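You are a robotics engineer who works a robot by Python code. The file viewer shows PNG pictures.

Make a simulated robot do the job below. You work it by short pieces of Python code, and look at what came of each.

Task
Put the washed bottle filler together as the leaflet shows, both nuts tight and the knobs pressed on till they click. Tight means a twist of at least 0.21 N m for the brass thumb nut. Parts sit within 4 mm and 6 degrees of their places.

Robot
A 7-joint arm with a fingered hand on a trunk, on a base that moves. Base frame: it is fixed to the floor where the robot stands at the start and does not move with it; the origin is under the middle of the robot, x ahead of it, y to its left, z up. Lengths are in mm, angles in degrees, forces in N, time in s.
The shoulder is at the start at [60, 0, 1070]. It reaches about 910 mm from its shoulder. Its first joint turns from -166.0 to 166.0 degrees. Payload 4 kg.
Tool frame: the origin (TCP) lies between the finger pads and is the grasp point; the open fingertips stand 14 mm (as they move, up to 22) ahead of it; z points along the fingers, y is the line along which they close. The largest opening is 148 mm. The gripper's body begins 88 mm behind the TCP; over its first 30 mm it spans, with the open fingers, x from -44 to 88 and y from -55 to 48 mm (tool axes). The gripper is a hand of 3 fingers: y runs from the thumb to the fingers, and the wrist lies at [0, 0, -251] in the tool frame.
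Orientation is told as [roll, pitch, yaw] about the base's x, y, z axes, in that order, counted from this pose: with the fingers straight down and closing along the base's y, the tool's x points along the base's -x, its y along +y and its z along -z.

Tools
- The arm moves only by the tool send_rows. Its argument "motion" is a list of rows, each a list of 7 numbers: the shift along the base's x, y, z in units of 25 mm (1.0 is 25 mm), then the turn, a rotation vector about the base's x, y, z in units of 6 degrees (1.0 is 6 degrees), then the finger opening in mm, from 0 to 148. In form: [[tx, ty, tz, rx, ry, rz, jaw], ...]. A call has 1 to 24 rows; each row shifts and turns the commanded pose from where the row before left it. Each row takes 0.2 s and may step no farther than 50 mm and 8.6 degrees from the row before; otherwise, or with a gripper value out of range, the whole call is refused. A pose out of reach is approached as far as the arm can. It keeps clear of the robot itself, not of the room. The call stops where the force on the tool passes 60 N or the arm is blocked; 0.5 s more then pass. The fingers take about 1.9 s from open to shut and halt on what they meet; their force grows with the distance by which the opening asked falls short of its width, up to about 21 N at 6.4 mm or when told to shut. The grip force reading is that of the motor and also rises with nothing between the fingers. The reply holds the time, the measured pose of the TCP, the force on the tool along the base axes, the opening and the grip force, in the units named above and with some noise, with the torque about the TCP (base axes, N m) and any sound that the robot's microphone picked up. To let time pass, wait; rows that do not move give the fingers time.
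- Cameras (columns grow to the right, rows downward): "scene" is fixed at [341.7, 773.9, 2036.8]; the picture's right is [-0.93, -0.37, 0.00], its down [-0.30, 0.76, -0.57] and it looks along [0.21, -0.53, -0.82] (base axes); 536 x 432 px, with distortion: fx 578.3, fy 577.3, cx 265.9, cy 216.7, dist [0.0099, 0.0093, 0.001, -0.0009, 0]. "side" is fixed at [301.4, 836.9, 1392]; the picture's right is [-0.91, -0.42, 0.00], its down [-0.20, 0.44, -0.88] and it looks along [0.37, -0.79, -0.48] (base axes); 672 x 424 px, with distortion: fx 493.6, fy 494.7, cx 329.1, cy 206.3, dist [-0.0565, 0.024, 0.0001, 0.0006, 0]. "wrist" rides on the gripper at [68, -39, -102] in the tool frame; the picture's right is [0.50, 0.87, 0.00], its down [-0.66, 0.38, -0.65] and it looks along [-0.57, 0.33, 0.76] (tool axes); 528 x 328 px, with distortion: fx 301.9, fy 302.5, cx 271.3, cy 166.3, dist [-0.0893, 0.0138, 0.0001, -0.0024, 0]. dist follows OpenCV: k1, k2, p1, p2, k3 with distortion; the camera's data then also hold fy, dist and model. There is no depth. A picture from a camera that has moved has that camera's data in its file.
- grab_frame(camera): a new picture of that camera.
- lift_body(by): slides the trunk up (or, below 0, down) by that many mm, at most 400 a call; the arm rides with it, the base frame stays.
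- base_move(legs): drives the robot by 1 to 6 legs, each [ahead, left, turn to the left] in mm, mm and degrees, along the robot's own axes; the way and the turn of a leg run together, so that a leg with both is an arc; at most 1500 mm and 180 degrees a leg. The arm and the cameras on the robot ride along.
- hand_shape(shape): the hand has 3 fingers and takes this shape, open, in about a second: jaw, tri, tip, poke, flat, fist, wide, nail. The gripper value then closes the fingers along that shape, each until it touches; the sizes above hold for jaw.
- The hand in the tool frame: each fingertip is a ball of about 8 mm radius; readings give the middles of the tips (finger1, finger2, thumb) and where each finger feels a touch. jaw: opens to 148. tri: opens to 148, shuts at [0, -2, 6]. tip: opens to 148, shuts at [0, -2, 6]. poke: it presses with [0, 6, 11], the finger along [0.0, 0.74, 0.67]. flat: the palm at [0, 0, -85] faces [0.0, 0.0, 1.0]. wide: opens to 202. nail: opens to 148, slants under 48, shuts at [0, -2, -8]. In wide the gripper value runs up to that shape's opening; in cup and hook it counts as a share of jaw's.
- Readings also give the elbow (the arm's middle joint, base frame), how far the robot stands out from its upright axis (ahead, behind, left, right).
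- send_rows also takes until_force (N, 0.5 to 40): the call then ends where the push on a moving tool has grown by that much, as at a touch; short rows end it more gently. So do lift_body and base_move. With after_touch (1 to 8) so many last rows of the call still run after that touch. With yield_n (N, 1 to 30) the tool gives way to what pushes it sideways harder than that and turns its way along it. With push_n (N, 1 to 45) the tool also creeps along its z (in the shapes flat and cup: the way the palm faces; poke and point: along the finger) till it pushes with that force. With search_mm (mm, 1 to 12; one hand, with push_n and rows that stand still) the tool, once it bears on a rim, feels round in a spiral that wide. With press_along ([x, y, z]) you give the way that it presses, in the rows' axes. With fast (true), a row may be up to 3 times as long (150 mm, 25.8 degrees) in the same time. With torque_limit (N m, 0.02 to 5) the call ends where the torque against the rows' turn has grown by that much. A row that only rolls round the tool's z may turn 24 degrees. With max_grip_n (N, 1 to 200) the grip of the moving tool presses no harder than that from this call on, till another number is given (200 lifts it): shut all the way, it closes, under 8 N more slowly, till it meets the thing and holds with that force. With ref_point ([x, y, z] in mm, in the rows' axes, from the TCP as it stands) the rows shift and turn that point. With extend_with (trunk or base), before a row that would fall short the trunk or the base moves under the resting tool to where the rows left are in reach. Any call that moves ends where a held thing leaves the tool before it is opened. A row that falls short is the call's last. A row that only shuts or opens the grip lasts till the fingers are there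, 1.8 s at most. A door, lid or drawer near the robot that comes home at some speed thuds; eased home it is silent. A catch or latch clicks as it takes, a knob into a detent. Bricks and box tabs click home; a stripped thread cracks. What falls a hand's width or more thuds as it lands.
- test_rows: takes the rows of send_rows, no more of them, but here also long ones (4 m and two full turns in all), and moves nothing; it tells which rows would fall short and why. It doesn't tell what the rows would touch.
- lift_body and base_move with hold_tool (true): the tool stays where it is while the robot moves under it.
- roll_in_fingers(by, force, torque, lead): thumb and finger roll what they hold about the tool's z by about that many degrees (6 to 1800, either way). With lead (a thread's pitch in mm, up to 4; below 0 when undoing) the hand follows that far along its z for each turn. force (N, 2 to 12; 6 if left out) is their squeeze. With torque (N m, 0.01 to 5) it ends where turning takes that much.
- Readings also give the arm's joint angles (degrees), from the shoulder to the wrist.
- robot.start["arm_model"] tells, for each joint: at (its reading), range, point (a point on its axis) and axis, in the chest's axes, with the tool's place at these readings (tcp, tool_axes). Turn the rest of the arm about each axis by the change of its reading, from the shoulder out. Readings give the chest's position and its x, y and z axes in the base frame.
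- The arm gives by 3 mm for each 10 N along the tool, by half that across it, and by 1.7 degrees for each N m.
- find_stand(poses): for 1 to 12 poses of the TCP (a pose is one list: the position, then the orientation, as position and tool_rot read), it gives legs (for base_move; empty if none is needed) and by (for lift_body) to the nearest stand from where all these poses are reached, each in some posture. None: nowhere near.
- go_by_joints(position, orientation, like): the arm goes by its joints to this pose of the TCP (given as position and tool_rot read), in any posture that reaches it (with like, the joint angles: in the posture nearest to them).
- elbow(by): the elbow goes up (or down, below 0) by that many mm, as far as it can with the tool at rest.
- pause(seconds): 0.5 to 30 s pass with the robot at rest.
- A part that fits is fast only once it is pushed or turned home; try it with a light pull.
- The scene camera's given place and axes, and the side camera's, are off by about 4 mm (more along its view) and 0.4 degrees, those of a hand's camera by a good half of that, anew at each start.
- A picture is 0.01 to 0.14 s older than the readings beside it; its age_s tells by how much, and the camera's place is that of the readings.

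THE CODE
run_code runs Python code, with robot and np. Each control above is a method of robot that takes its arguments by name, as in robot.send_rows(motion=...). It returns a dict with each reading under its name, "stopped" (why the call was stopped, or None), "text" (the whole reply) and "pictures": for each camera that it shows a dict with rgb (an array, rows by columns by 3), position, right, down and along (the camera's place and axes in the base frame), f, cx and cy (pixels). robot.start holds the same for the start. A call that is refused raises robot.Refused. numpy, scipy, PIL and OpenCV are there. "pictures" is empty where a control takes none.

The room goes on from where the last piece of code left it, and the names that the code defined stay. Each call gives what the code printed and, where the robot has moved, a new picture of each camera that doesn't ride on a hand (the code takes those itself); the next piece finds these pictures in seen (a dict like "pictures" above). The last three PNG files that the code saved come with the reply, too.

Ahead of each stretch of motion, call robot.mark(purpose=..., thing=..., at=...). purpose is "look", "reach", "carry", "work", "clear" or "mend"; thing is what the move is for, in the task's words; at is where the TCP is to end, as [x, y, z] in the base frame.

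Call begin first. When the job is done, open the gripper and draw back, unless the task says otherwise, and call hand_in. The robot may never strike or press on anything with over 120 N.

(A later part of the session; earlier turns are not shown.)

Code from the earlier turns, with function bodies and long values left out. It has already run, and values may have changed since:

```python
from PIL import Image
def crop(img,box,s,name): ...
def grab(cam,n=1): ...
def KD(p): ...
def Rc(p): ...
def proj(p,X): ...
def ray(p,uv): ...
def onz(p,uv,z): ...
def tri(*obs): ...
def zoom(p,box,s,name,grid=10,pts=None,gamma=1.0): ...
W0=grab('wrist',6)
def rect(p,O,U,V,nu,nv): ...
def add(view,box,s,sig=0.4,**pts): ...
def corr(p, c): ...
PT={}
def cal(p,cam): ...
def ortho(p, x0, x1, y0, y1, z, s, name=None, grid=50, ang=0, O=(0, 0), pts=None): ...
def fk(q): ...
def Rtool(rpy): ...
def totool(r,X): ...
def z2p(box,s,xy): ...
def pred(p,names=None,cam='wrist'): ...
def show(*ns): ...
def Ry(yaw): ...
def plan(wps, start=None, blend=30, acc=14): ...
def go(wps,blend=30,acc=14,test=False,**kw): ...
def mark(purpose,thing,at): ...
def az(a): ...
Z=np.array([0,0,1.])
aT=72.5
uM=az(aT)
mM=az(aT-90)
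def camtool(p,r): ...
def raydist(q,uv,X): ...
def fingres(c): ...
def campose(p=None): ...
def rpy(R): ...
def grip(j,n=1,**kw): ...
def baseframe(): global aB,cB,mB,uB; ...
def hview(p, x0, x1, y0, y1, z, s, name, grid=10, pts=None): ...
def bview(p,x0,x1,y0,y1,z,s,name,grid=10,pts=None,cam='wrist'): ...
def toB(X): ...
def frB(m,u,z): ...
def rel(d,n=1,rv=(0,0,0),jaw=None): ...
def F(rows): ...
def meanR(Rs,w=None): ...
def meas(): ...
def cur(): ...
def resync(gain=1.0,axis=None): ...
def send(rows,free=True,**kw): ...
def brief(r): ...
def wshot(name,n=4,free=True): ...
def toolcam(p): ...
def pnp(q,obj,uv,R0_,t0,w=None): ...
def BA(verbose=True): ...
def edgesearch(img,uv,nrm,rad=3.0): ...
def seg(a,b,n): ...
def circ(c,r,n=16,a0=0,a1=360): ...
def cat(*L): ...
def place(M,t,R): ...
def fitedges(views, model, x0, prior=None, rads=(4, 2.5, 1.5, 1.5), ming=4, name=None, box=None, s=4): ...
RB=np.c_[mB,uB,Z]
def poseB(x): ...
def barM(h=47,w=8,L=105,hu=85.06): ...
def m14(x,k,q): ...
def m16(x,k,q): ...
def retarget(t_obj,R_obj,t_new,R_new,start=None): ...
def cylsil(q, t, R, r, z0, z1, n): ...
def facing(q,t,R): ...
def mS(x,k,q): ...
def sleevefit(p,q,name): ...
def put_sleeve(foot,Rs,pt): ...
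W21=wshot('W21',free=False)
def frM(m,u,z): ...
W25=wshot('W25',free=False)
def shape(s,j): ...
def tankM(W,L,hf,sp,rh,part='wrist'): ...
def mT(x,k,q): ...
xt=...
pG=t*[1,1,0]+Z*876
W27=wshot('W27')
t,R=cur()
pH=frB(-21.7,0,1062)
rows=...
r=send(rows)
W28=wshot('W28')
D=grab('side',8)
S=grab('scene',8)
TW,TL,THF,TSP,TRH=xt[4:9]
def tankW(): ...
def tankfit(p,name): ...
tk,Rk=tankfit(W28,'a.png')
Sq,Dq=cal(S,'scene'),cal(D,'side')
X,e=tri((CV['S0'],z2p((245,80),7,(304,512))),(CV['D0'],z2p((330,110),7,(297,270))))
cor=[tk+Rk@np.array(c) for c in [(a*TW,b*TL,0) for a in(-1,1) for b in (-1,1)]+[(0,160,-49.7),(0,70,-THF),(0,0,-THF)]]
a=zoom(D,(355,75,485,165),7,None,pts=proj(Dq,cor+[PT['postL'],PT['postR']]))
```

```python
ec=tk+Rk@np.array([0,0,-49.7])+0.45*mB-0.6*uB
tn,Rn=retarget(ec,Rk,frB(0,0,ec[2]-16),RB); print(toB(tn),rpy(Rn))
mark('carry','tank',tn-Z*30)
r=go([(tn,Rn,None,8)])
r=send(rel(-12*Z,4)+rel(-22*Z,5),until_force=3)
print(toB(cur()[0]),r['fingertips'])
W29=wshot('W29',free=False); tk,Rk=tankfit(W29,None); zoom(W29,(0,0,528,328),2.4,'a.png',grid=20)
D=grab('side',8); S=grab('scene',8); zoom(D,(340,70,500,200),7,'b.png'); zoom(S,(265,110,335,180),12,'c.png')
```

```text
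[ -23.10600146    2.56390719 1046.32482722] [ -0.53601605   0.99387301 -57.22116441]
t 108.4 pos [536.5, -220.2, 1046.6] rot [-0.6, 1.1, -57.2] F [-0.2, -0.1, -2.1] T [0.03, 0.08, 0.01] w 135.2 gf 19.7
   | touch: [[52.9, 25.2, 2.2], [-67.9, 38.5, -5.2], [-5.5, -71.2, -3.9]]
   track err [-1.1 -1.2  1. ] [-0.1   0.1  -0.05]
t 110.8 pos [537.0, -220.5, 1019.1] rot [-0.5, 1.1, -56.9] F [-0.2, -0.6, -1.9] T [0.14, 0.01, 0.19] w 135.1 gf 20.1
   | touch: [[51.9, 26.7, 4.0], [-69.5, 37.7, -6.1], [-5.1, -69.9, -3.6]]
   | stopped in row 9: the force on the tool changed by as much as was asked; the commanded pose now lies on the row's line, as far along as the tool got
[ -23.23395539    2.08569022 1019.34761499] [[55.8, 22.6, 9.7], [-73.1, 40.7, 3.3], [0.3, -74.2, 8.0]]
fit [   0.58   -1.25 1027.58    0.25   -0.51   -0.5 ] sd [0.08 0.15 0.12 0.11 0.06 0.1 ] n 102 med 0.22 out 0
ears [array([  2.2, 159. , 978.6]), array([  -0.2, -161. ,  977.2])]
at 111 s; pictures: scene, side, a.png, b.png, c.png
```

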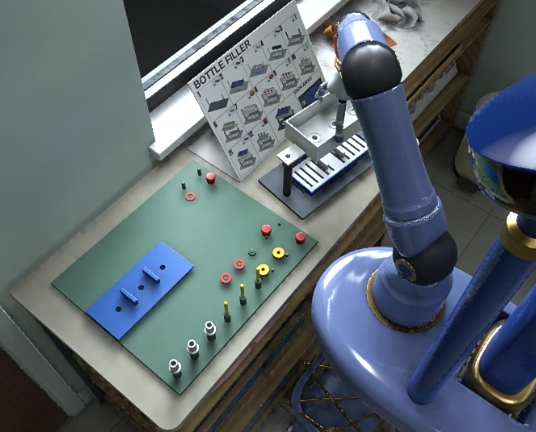

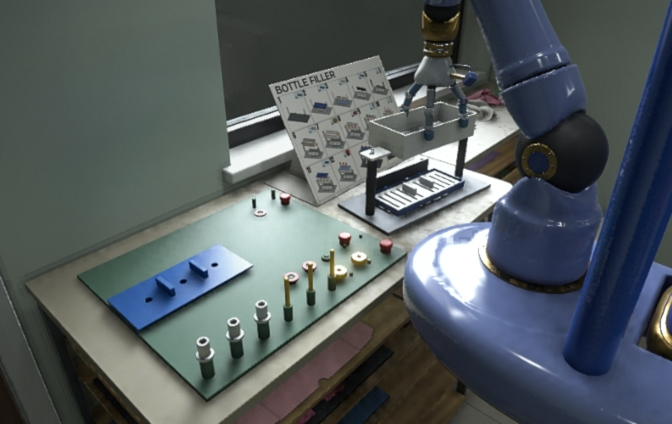

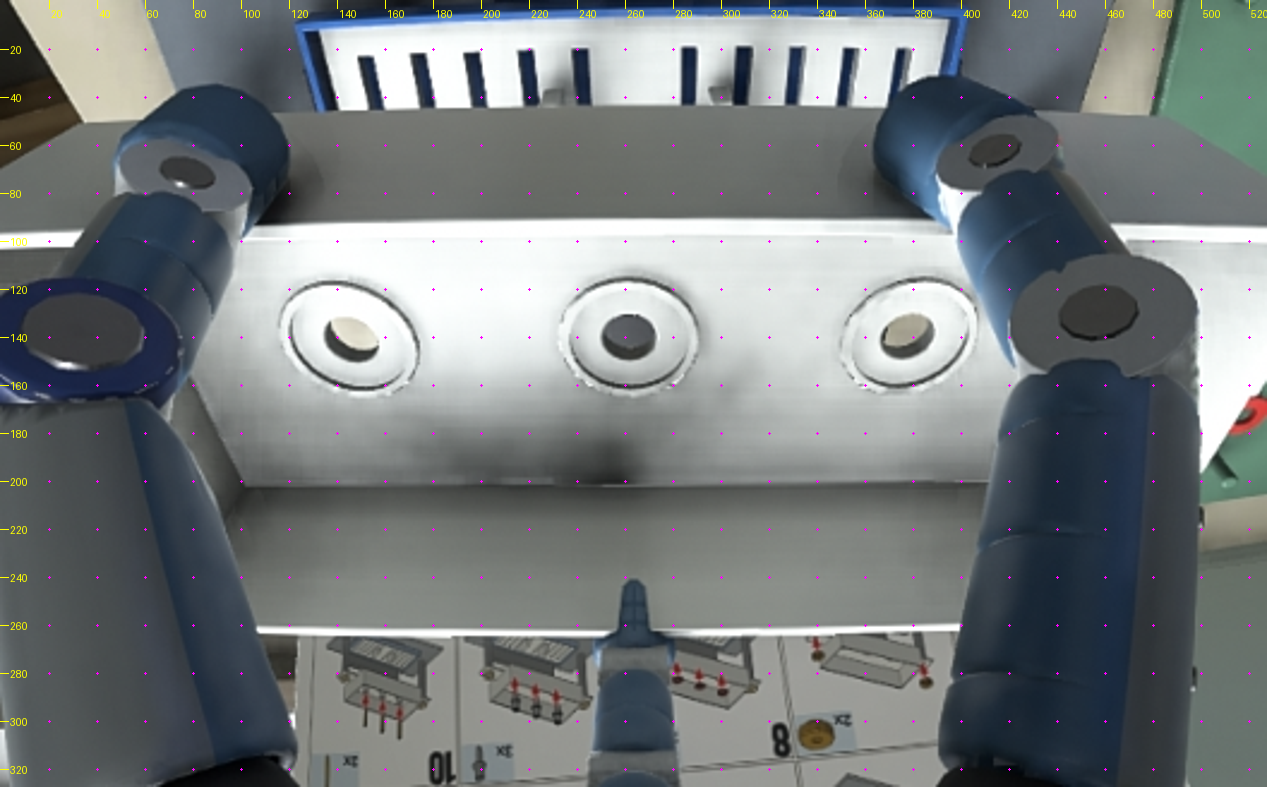

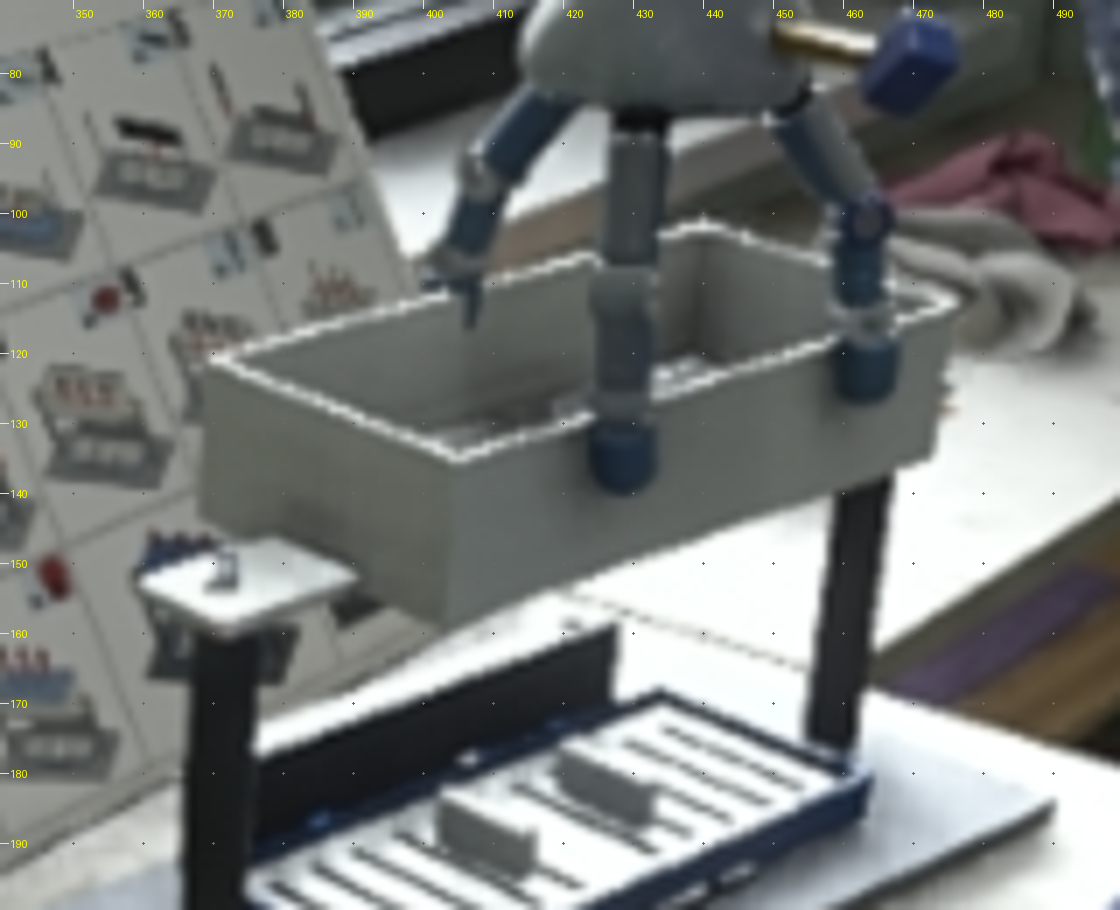

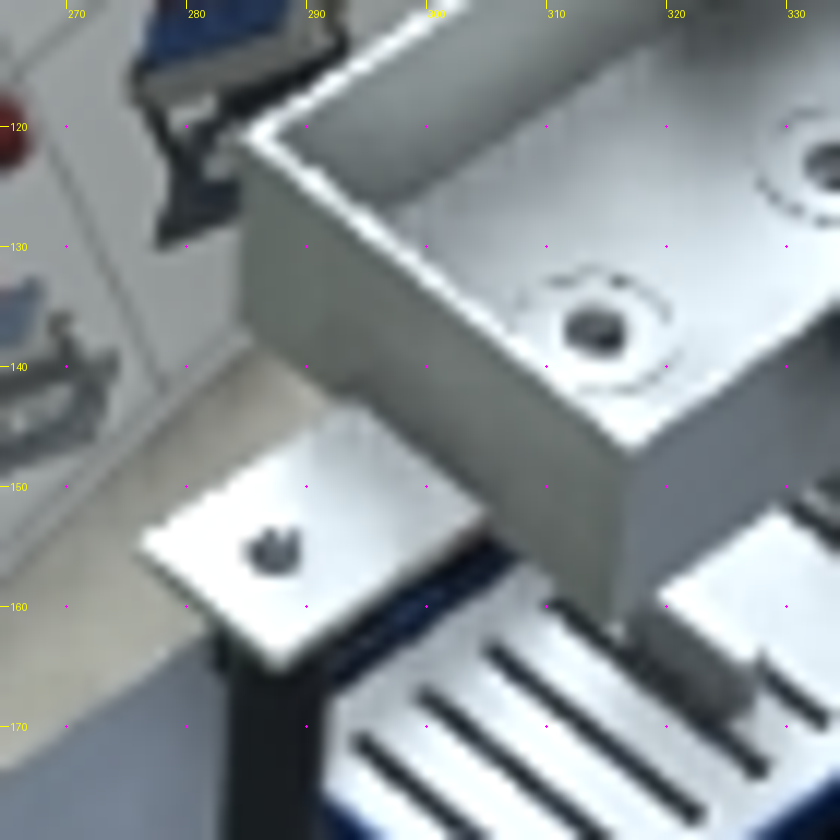

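```python
r=send(rel(-0.7*mB+0.8*uB+0.7*Z,1,rv=(0,0,0.45))+rel(-7*Z,3),until_force=5)
print(toB(cur()[0]),r['fingertips'])
W29=wshot('W29',free=False); tk,Rk=tankfit(W29,None)
D=grab('side',8); S=grab('scene',8); zoom(D,(350,130,410,180),14,'b.png',pts=proj(cal(D,'side'),[frB(0,160,z) for z in (968,974.7,991.8)])); zoom(S,(265,110,335,180),12,'c.png')
a=zoom(W21,(230,130,300,215),8,None,gamma=.7); b=zoom(W25,(230,130,300,215),8,None,gamma=.7)
im=Image.new('RGB',(a.width*2,a.height)); im.paste(a,(0,0)); im.paste(b,(a.width,0)); im.save('a.png')
```

```text
t 112.3 pos [535.5, -217.0, 1017.1] rot [-0.2, 1.0, -56.8] F [-0.9, -1.0, -1.2] T [0.25, -0.08, 0.22] w 134.0 gf 19.7
   | touch: [[50.3, 26.8, 5.7], [-69.5, 37.8, -5.9], [-5.0, -69.7, -2.2]]
   | stopped in row 4: the force on the tool changed by as much as was asked; the commanded pose now lies on the row's line, as far along as the tool got
[ -23.93395539    2.88569022 1018.02143428] [[55.8, 22.6, 9.7], [-73.1, 40.7, 3.3], [0.1, -72.7, 7.6]]
fit [  -0.94    0.28 1026.52    0.79   -0.89   -0.58] sd [0.08 0.14 0.11 0.1  0.06 0.09] n 103 med 0.18 out 0
ears [array([  1.2, 160.9, 979.1]), array([  -1.6, -159. ,  974.6])]
at 112 s; pictures: scene, side, b.png, c.png, a.png
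```

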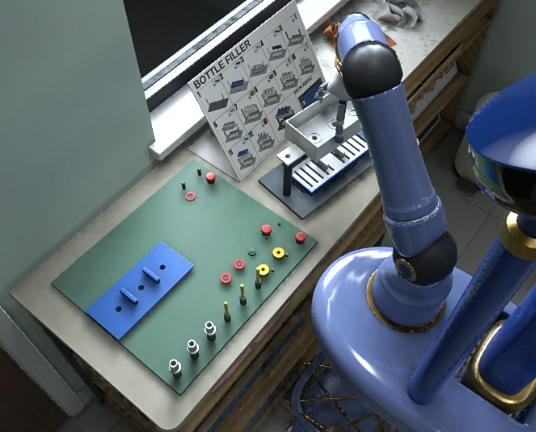

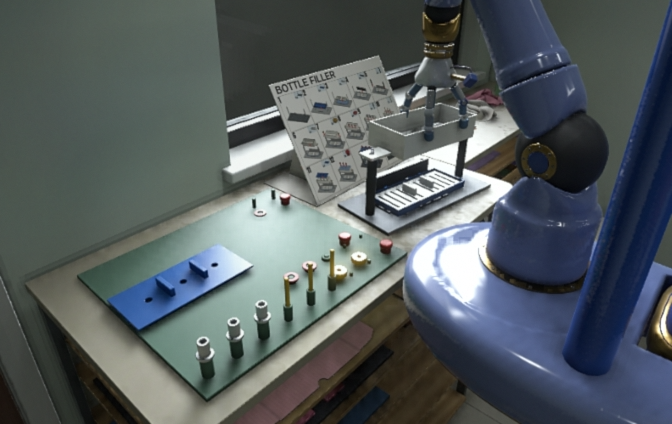

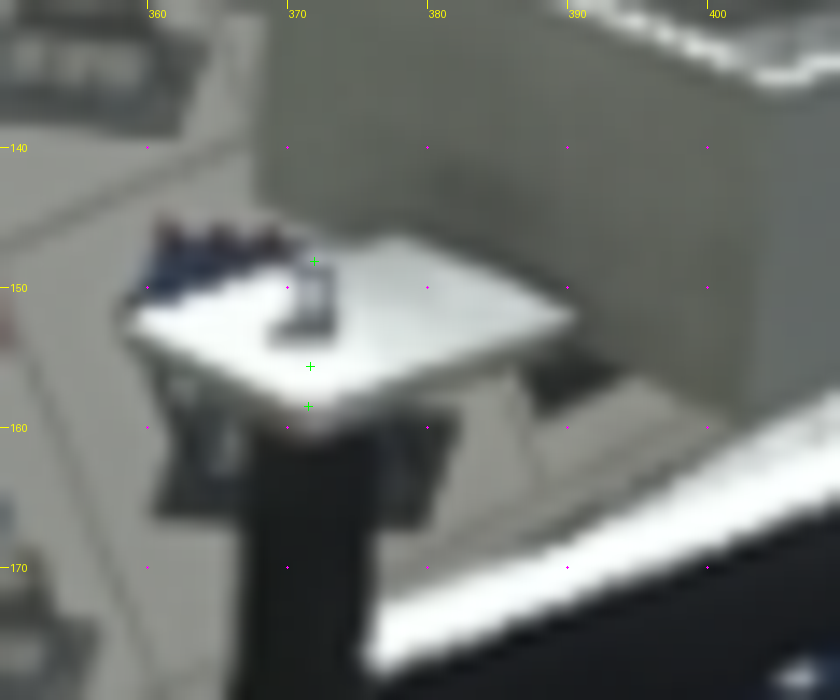

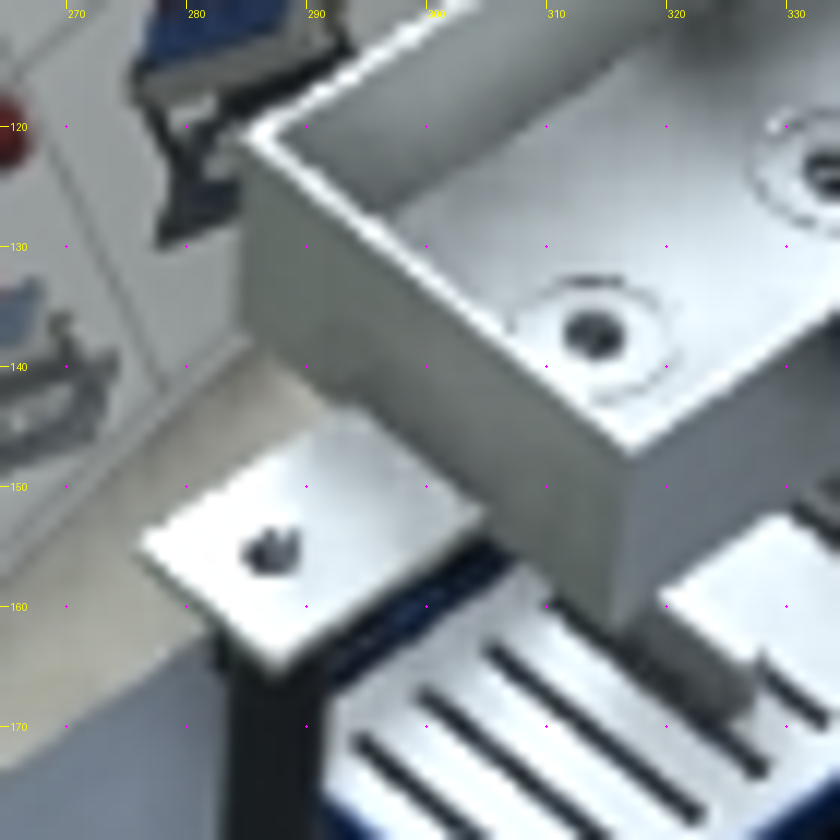

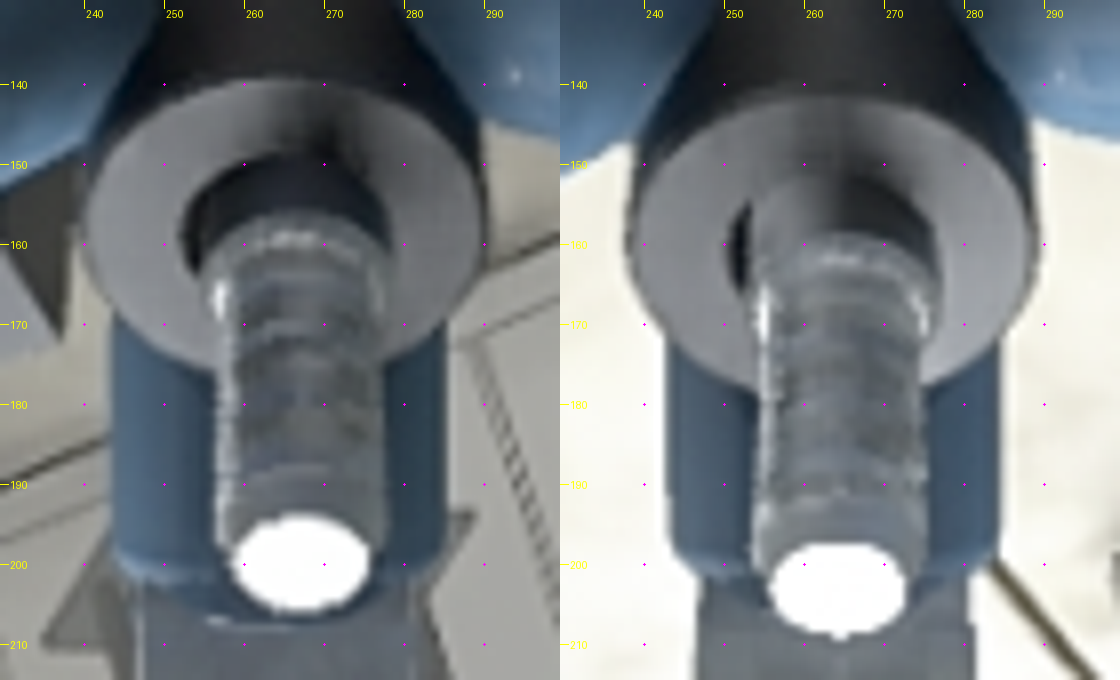

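```python
r=send(rel(-0.9*uB+0.0*mB,2,rv=(0,0,1.1))+rel(-4*Z,2),until_force=5)
print(toB(cur()[0]),r['fingertips'])
W29=wshot('W29',free=False); tk,Rk=tankfit(W29,None)
D=grab('side',8); S=grab('scene',8); zoom(D,(350,130,410,180),14,'b.png',pts=proj(cal(D,'side'),[frB(0,160,z) for z in (968,974.7,991.8)])); zoom(S,(265,110,335,180),12,'c.png')
```

```text
t 113.6 pos [537.2, -218.7, 1014.4] rot [-0.7, 0.9, -56.3] F [-0.4, -1.1, 0.2] T [0.05, 0.01, -0.35] w 133.0 gf 20.0
   | touch: [[51.0, 24.6, 3.7], [-67.8, 38.0, -7.0], [-4.0, -69.9, -2.6]]
   track err [ 0.1 -0.   0.5] [-0.22 -0.07 -0.59]
[ -23.90661911    1.98359722 1014.16897206] [[55.8, 20.9, 9.6], [-73.0, 39.6, 3.2], [0.0, -72.7, 7.0]]
fit [  -0.56   -0.49 1022.97   -0.04   -0.57    0.3 ] sd [0.08 0.14 0.12 0.1  0.06 0.09] n 102 med 0.16 out 0
ears [array([ -1.1, 159.5, 973.2]), array([   1. , -160.5,  973.4])]
at 114 s; pictures: scene, side, b.png, c.png
```

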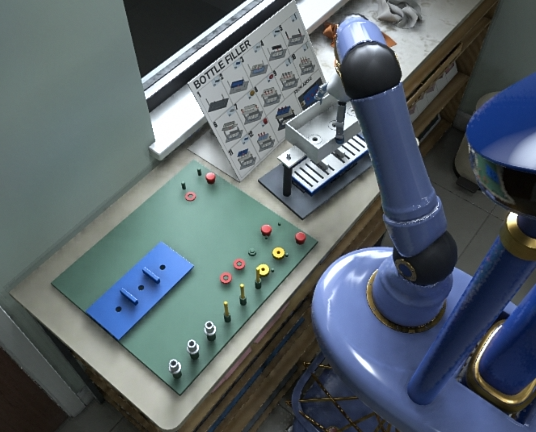

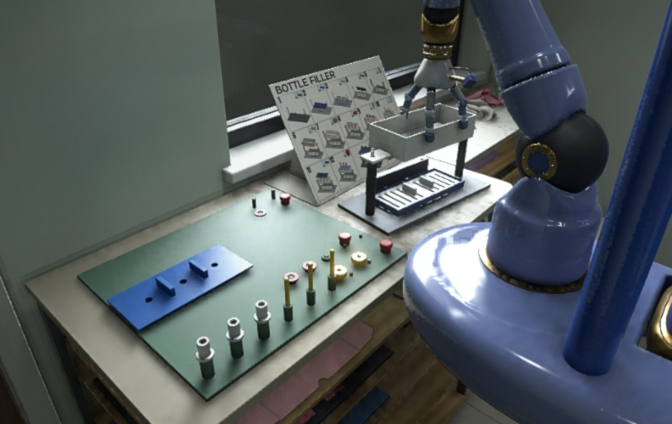

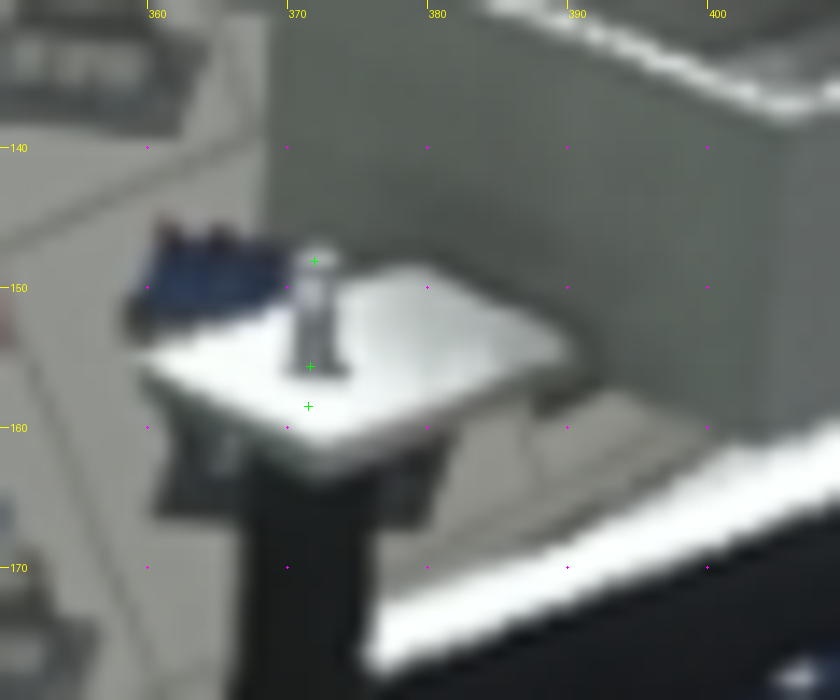

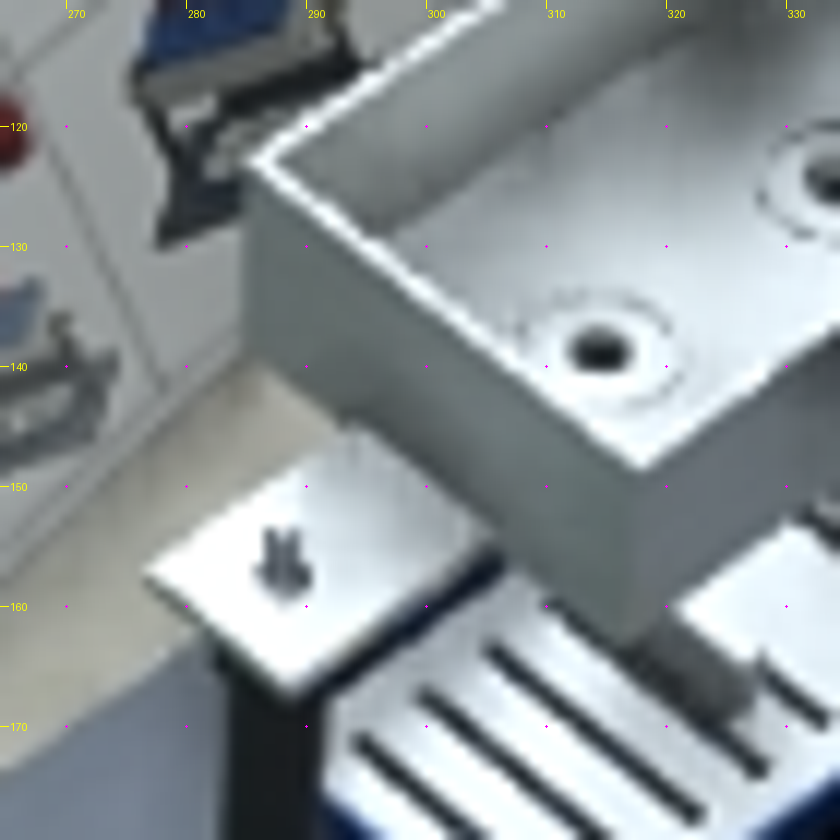

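```python
TK=tk.copy(); RK=Rk.copy()
q=toolcam(W0)
def onx(uv,x):
    d=ray(q,np.array(uv)/2.4-.5)[0]; return q['position']+d*(x-q['position'][0])/d[0]
for nm,dip,pip in (('r82',(133,155),(92,329)),('r55',(282,223),(68,331)),('r35',(388,263),(161,333)),('r27',(438,282),(216,338)),('r19.8',(481,301),(266,346)),('r15.8',(497,308),(287,350))):
    print(nm,onx(dip,9).round(1),onx(pip,11.5).round(1))
show('nutA','nutB','knobA','knobB','rod1','ringA','ringB')
ortho(CV['W14'],470,620,130,290,PT['nutA'][2],6,'a.png',grid=10,ang=aT-90)
ortho(CV['W1'],470,650,130,430,PT['mat1'][2]+8,4,'b.png',grid=10,ang=aT-90)
print([(n,round(PT[n]@mM),round(PT[n]@uM)) for n in ('nutA','nutB','knobA','knobB','rod1','ringA','ringB')])
zoom(W25,(245,150,285,215),14,'c.png',gamma=1.0,grid=5)
```

```text
r82 [  9.  -78.1 -17.9] [ 11.5 -65.2 -50.6]
r55 [  9.  -58.3 -18.5] [ 11.5 -66.7 -51.9]
r35 [  9. -44. -17.] [ 11.5 -60.  -47.7]
r27 [  9.  -36.7 -16.3] [ 11.5 -55.4 -45.5]
r19.8 [  9.  -30.1 -16.3] [ 11.5 -50.8 -43.9]
r15.8 [  9.  -27.6 -16.2] [ 11.5 -48.8 -43.3]
nutA [580.3  92.8 844.1]; nutB [597.4 149.6 844.1]; knobA [545.8  34.1 850.3]; knobB [631.4  44.4 850.5]; rod1 [594.  188.3 913.8]; ringA [656.5 154.6 840.1]; ringB [671.  200.4 840.1]; 
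[('nutA', 526, 263), ('nutB', 525, 322), ('knobA', 510, 197), ('knobB', 589, 232), ('rod1', 510, 358), ('ringA', 580, 345), ('ringB', 580, 393)]
at 114 s; pictures: a.png, b.png, c.png
```

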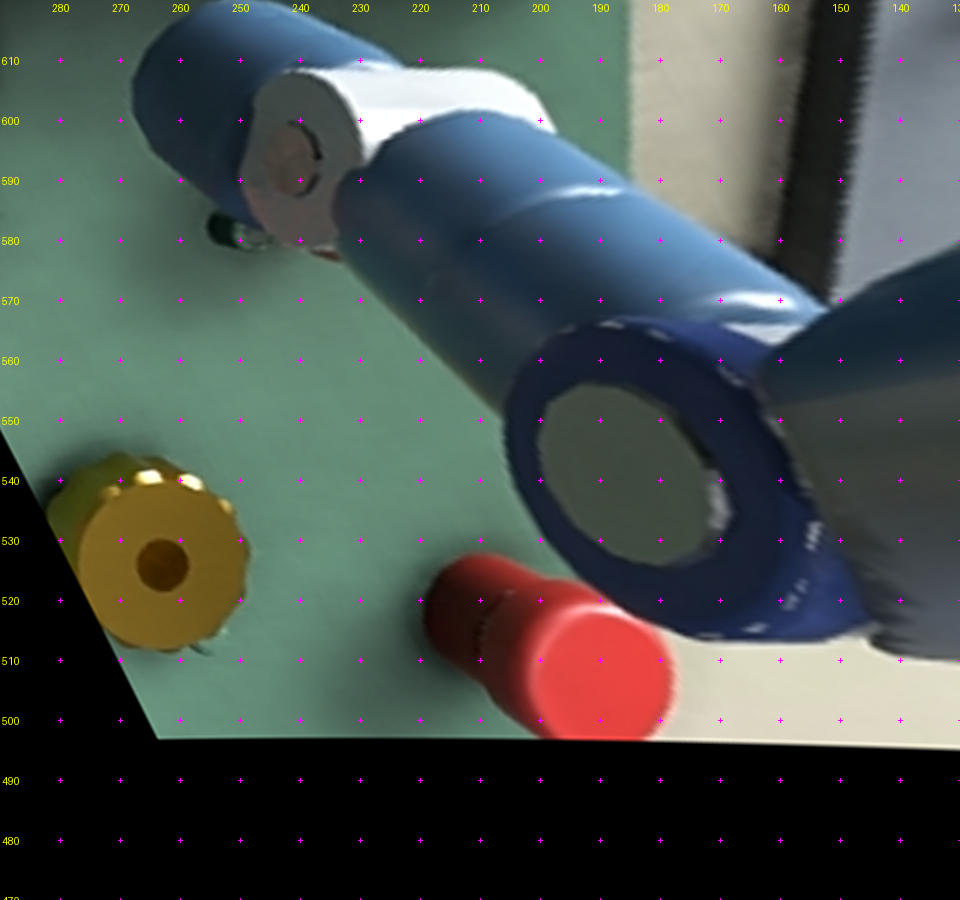

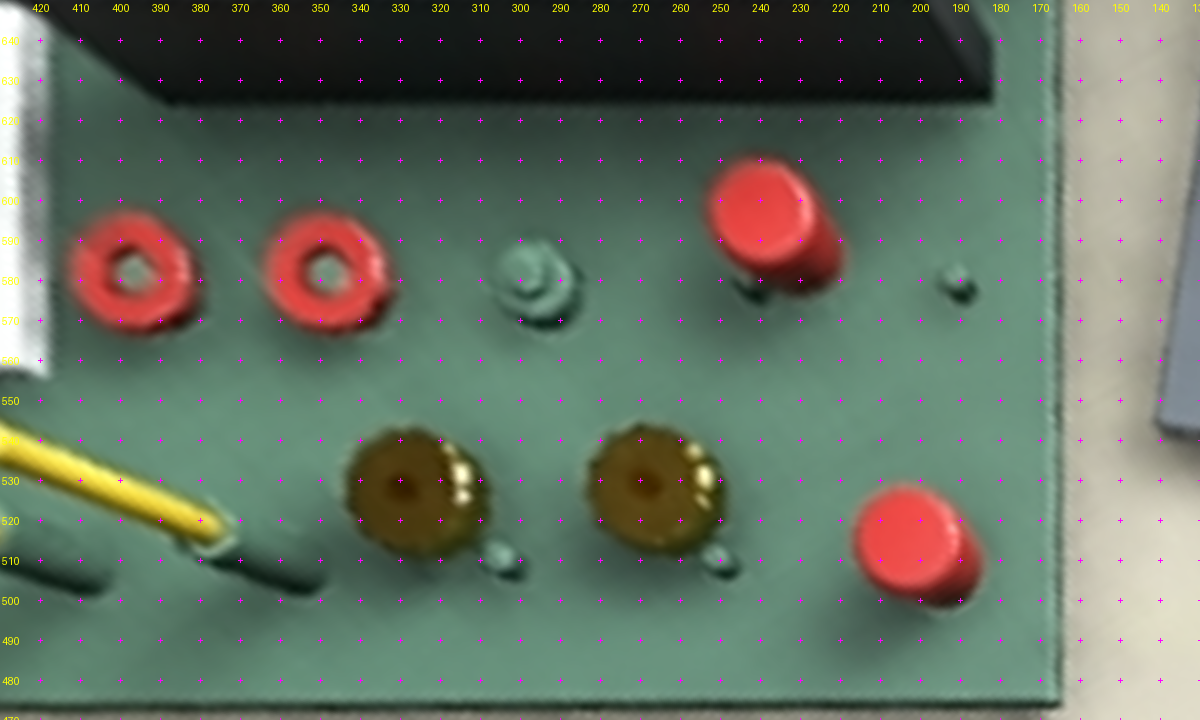

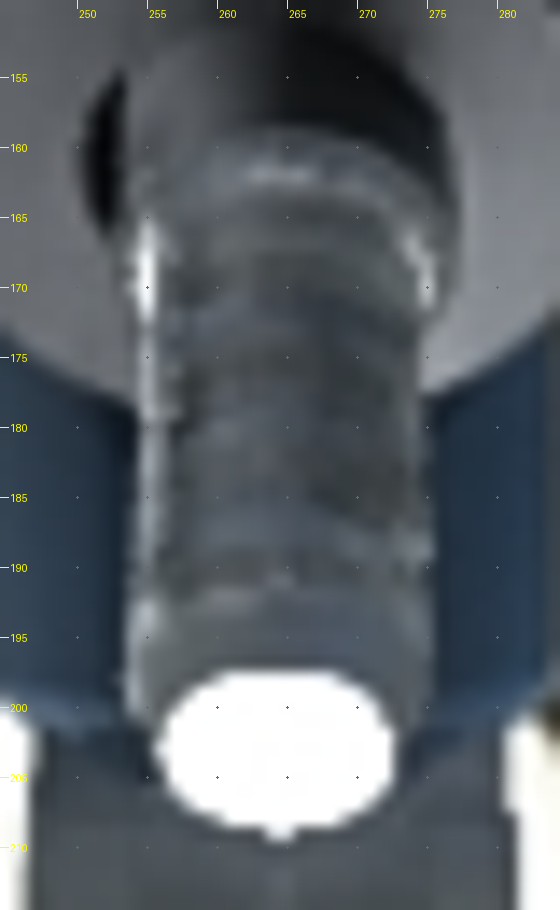

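```python
t,R=cur(); nA=PT['nutA'].copy()
mark('clear','tank',t*[1,1,0]+Z*1055)
send(rel((0,0,0),1,jaw=168))
pH=nA*[1,1,0]+Z*935
rows=plan([(t*[1,1,0]+Z*1062,-56,168,25),(frB(-50,240,1055),-100,148,47),(pH+Z*25,-122,148,47),(pH,None,None,25)],blend=[18,60,20])
mark('reach','brass thumb nut',nA*[1,1,0]+Z*845.5)
r=send(rows); shape('tip',148)
W30=wshot('W30'); zoom(W30,(0,0,528,328),2.4,'a.png',grid=20,pts=pred(W30))
D=grab('side',8); zoom(D,(340,70,500,230),6,'b.png')
```

```text
t 115.2 pos [536.6, -219.4, 1013.2] rot [-0.8, 1.0, -55.8] F [0.3, -0.7, 0.5] T [0.02, 0.02, 0.03] w 169.2 gf 0.1
   | mean force: [-0.2, 0.29, 0.75]
t 118.2 pos [579.9, 93.6, 933.7] rot [-0.2, -0.1, -121.7] F [-0.4, -0.9, -0.8] T [0.02, -0.01, 0.03] w 147.8 gf 0.0
   track err [-0.8 -0.4 -1.1] [-0.17 -0.11  0.28]
t 119.1 pos [580.2, 93.4, 933.9] rot [-0.1, 0.0, -121.7] F [-0.5, 0.2, 0.0] T [-0.03, -0.02, -0.01] w 147.8 gf 0.0
[[71.4, 41.4, 5.8], [-70.8, 41.5, 6.4], [0.4, -82.1, 6.4]]
at 119 s; pictures: scene, side, a.png, b.png
```

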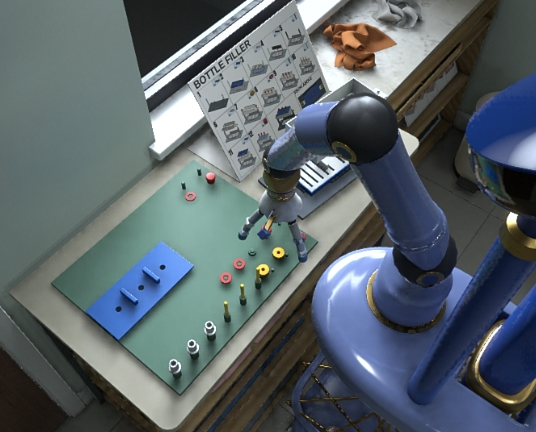

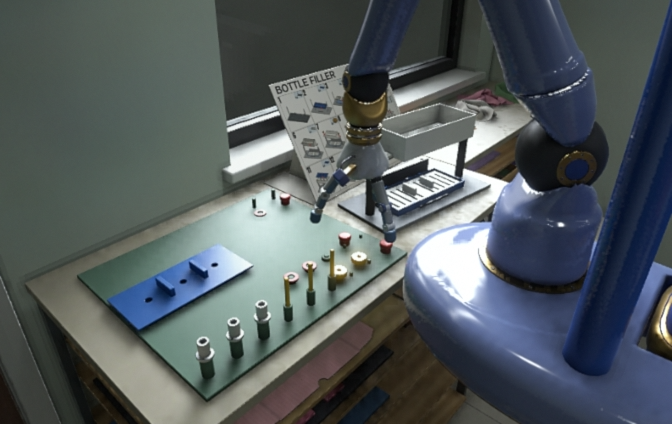

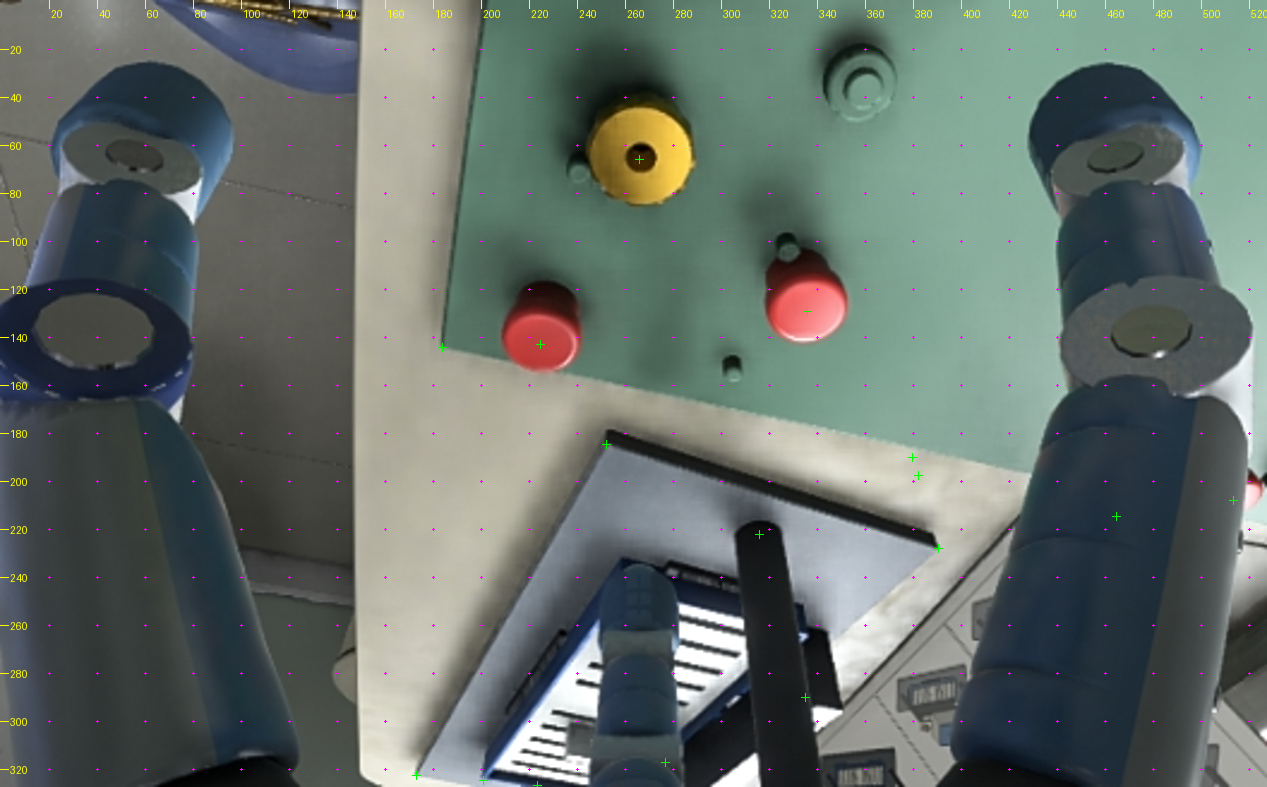

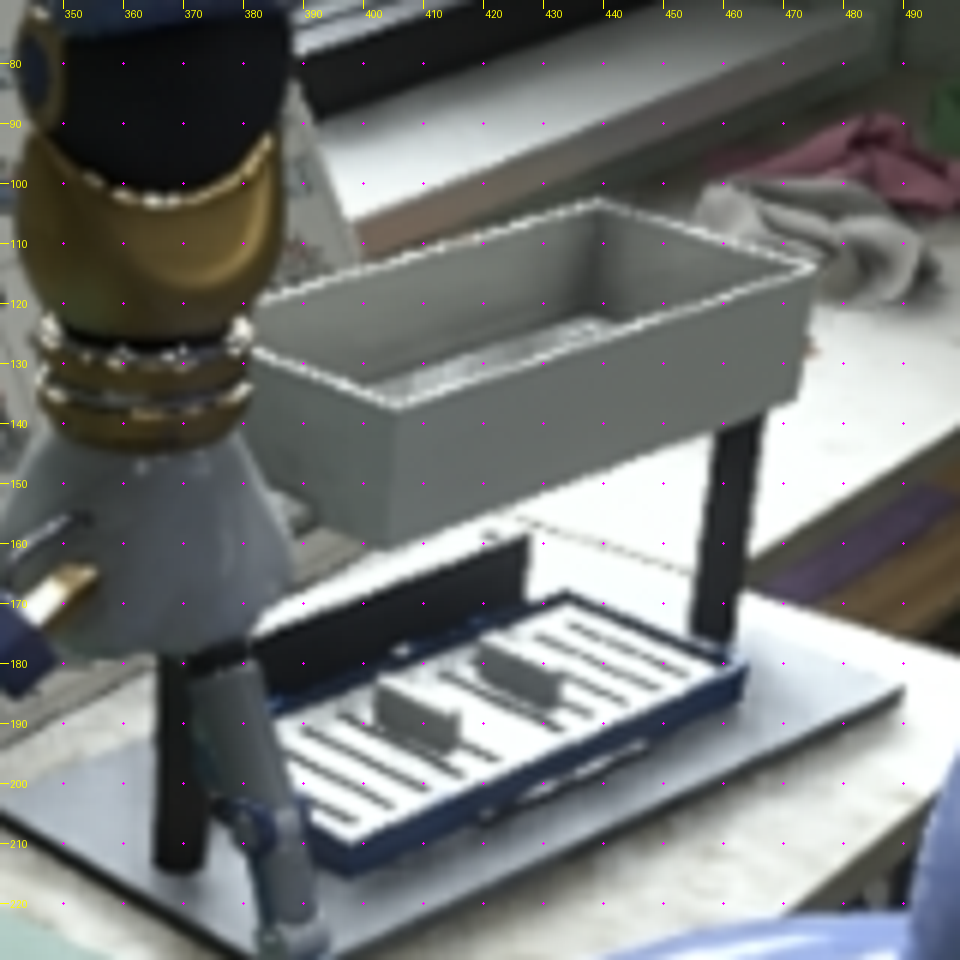

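```python
add('W30',(0,0),2.4,sig=.5,nutA=(641,157),knobA=(541,346),knobB=(806,312),mat1=(442,347),bNL=(606,444),bFL=(938,547))
X=onz(cal(W30,'wrist'),(641/2.4-.5,157/2.4-.5),nA[2]); t,R=cur(); print(X,t)
pG=t+(X-campose(W30)[0])*[1,1,0]; pG[2]=846
r=go([(pG+Z*38,None,46,9),(pG,None,46,14)],blend=5); print(r['fingertips'])
W31=wshot('W31'); zoom(W31,(0,0,528,328),2.4,'a.png',grid=20,pts=pred(W31))
```

```text
[580.76716885  93.4555639  844.09469282] [580.06083608  92.65113729 934.67786331]
t 121.3 pos [580.9, 95.3, 845.4] rot [0.0, -0.1, -121.6] F [0.1, -0.5, 0.5] T [0.01, -0.04, 0.03] w 44.9 gf 0.0
   track err [-0.3  1.  -0.3] [ 0.02 -0.03  0.3 ]
[[23.0, 13.1, 5.0], [-23.0, 13.0, 5.5], [-0.5, -29.4, 4.6]]
at 121 s; pictures: scene, side, a.png
```

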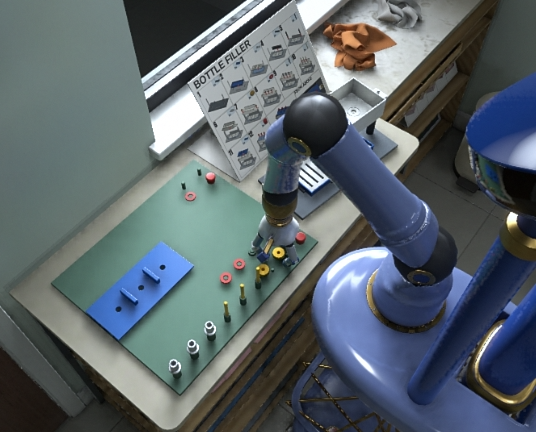

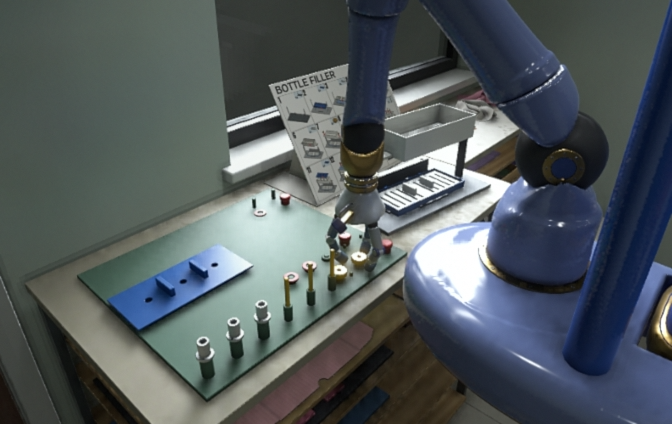

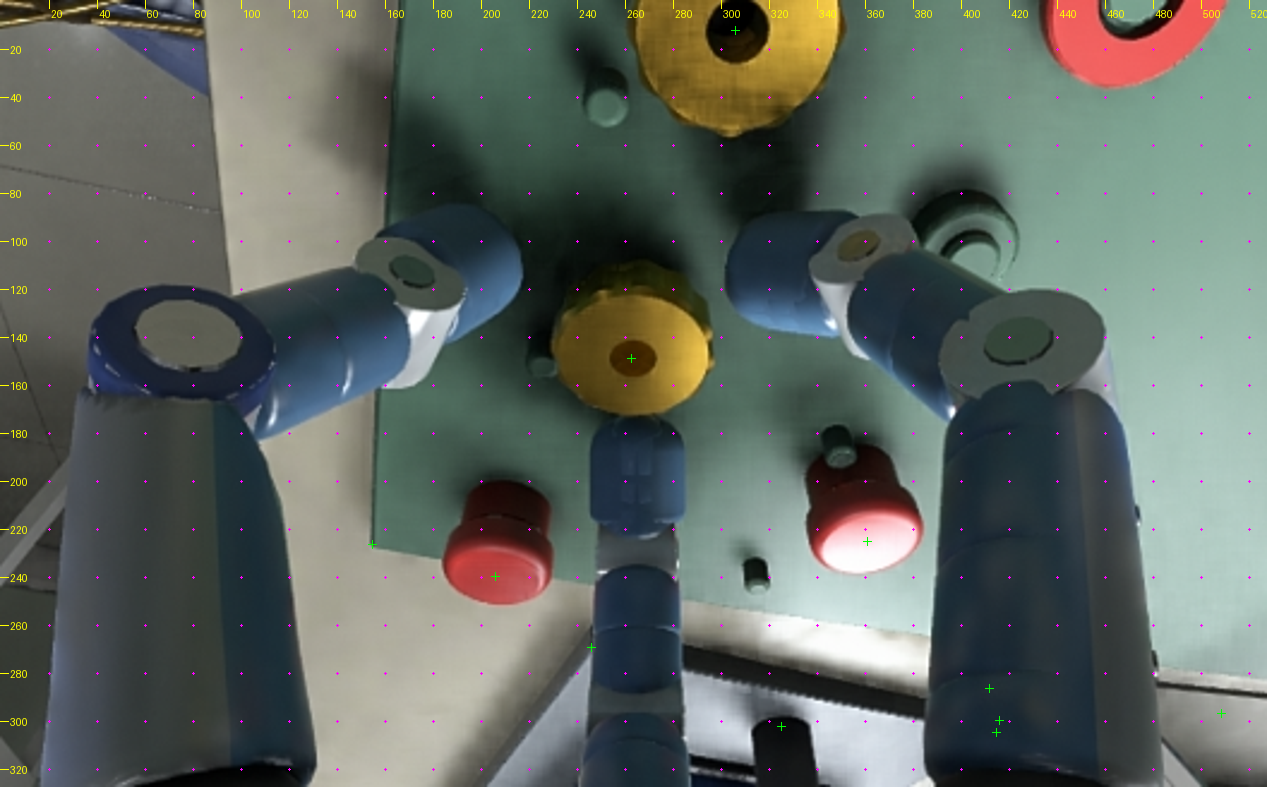

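```python
add('W31',(0,0),2.4,sig=.6,nutA=(633,359),nutB=(737,31),knobA=(498,578),knobB=(864,541),mat1=(372,547))
r=grip(10,2,max_grip_n=9)
W32=wshot('W32')
def nutM(r=14.2,rb=4.3,h=16): return cat(circ((0,0,0),r,30),circ((0,0,0),rb,16))
t,R=cur(); yL=aB+180-330
pH=PT['postL']*[1,1,0]+Z*1043+2*az(yL+90)
rows=plan([(t+Z*45,None,None,20),(frM(575,190,1035),yL-8,None,47),(pH,yL,None,30)],blend=[25,45],acc=11)
mark('carry','brass thumb nut',pH-Z*34)
r=send(rows); print(r['fingertips'])
W33=wshot('W33'); zoom(W33,(0,0,528,328),2.4,'a.png',grid=20,pts=pred(W33))
zoom(W33,(215,70,315,185),8,'b.png',pts=pred(W33),gamma=.8)
```

```text
t 122.4 pos [581.4, 94.3, 844.4] rot [-0.2, 0.1, -121.7] F [0.0, 0.4, -0.6] T [0.02, 0.04, -0.02] w 25.3 gf 9.4
   | mean force: [-0.2, 0.06, 0.22]
   | touch: [[11.8, 6.4, 6.6], [-11.9, 5.6, 6.2], [-0.5, -16.8, 5.9]]
   tips [[17.2, 9.7, 5.8], [-17.6, 9.9, 6.1], [-0.3, -20.9, 6.3]]
t 125.3 pos [627.5, -89.8, 1041.8] rot [0.1, 0.2, -85.9] F [-0.3, 0.1, -1.1] T [0.04, 0.0, -0.03] w 25.4 gf 8.6
   | touch: [[12.1, 7.6, 6.0], [-11.5, 6.8, 6.6], [-0.2, -16.0, 5.6]]
   track err [-1.2 -2.  -1.3] [0.03 0.11 0.18]
[[17.2, 9.7, 5.8], [-18.2, 9.7, 6.5], [-0.3, -20.9, 6.3]]
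at 125 s; pictures: scene, side, a.png, b.png
```

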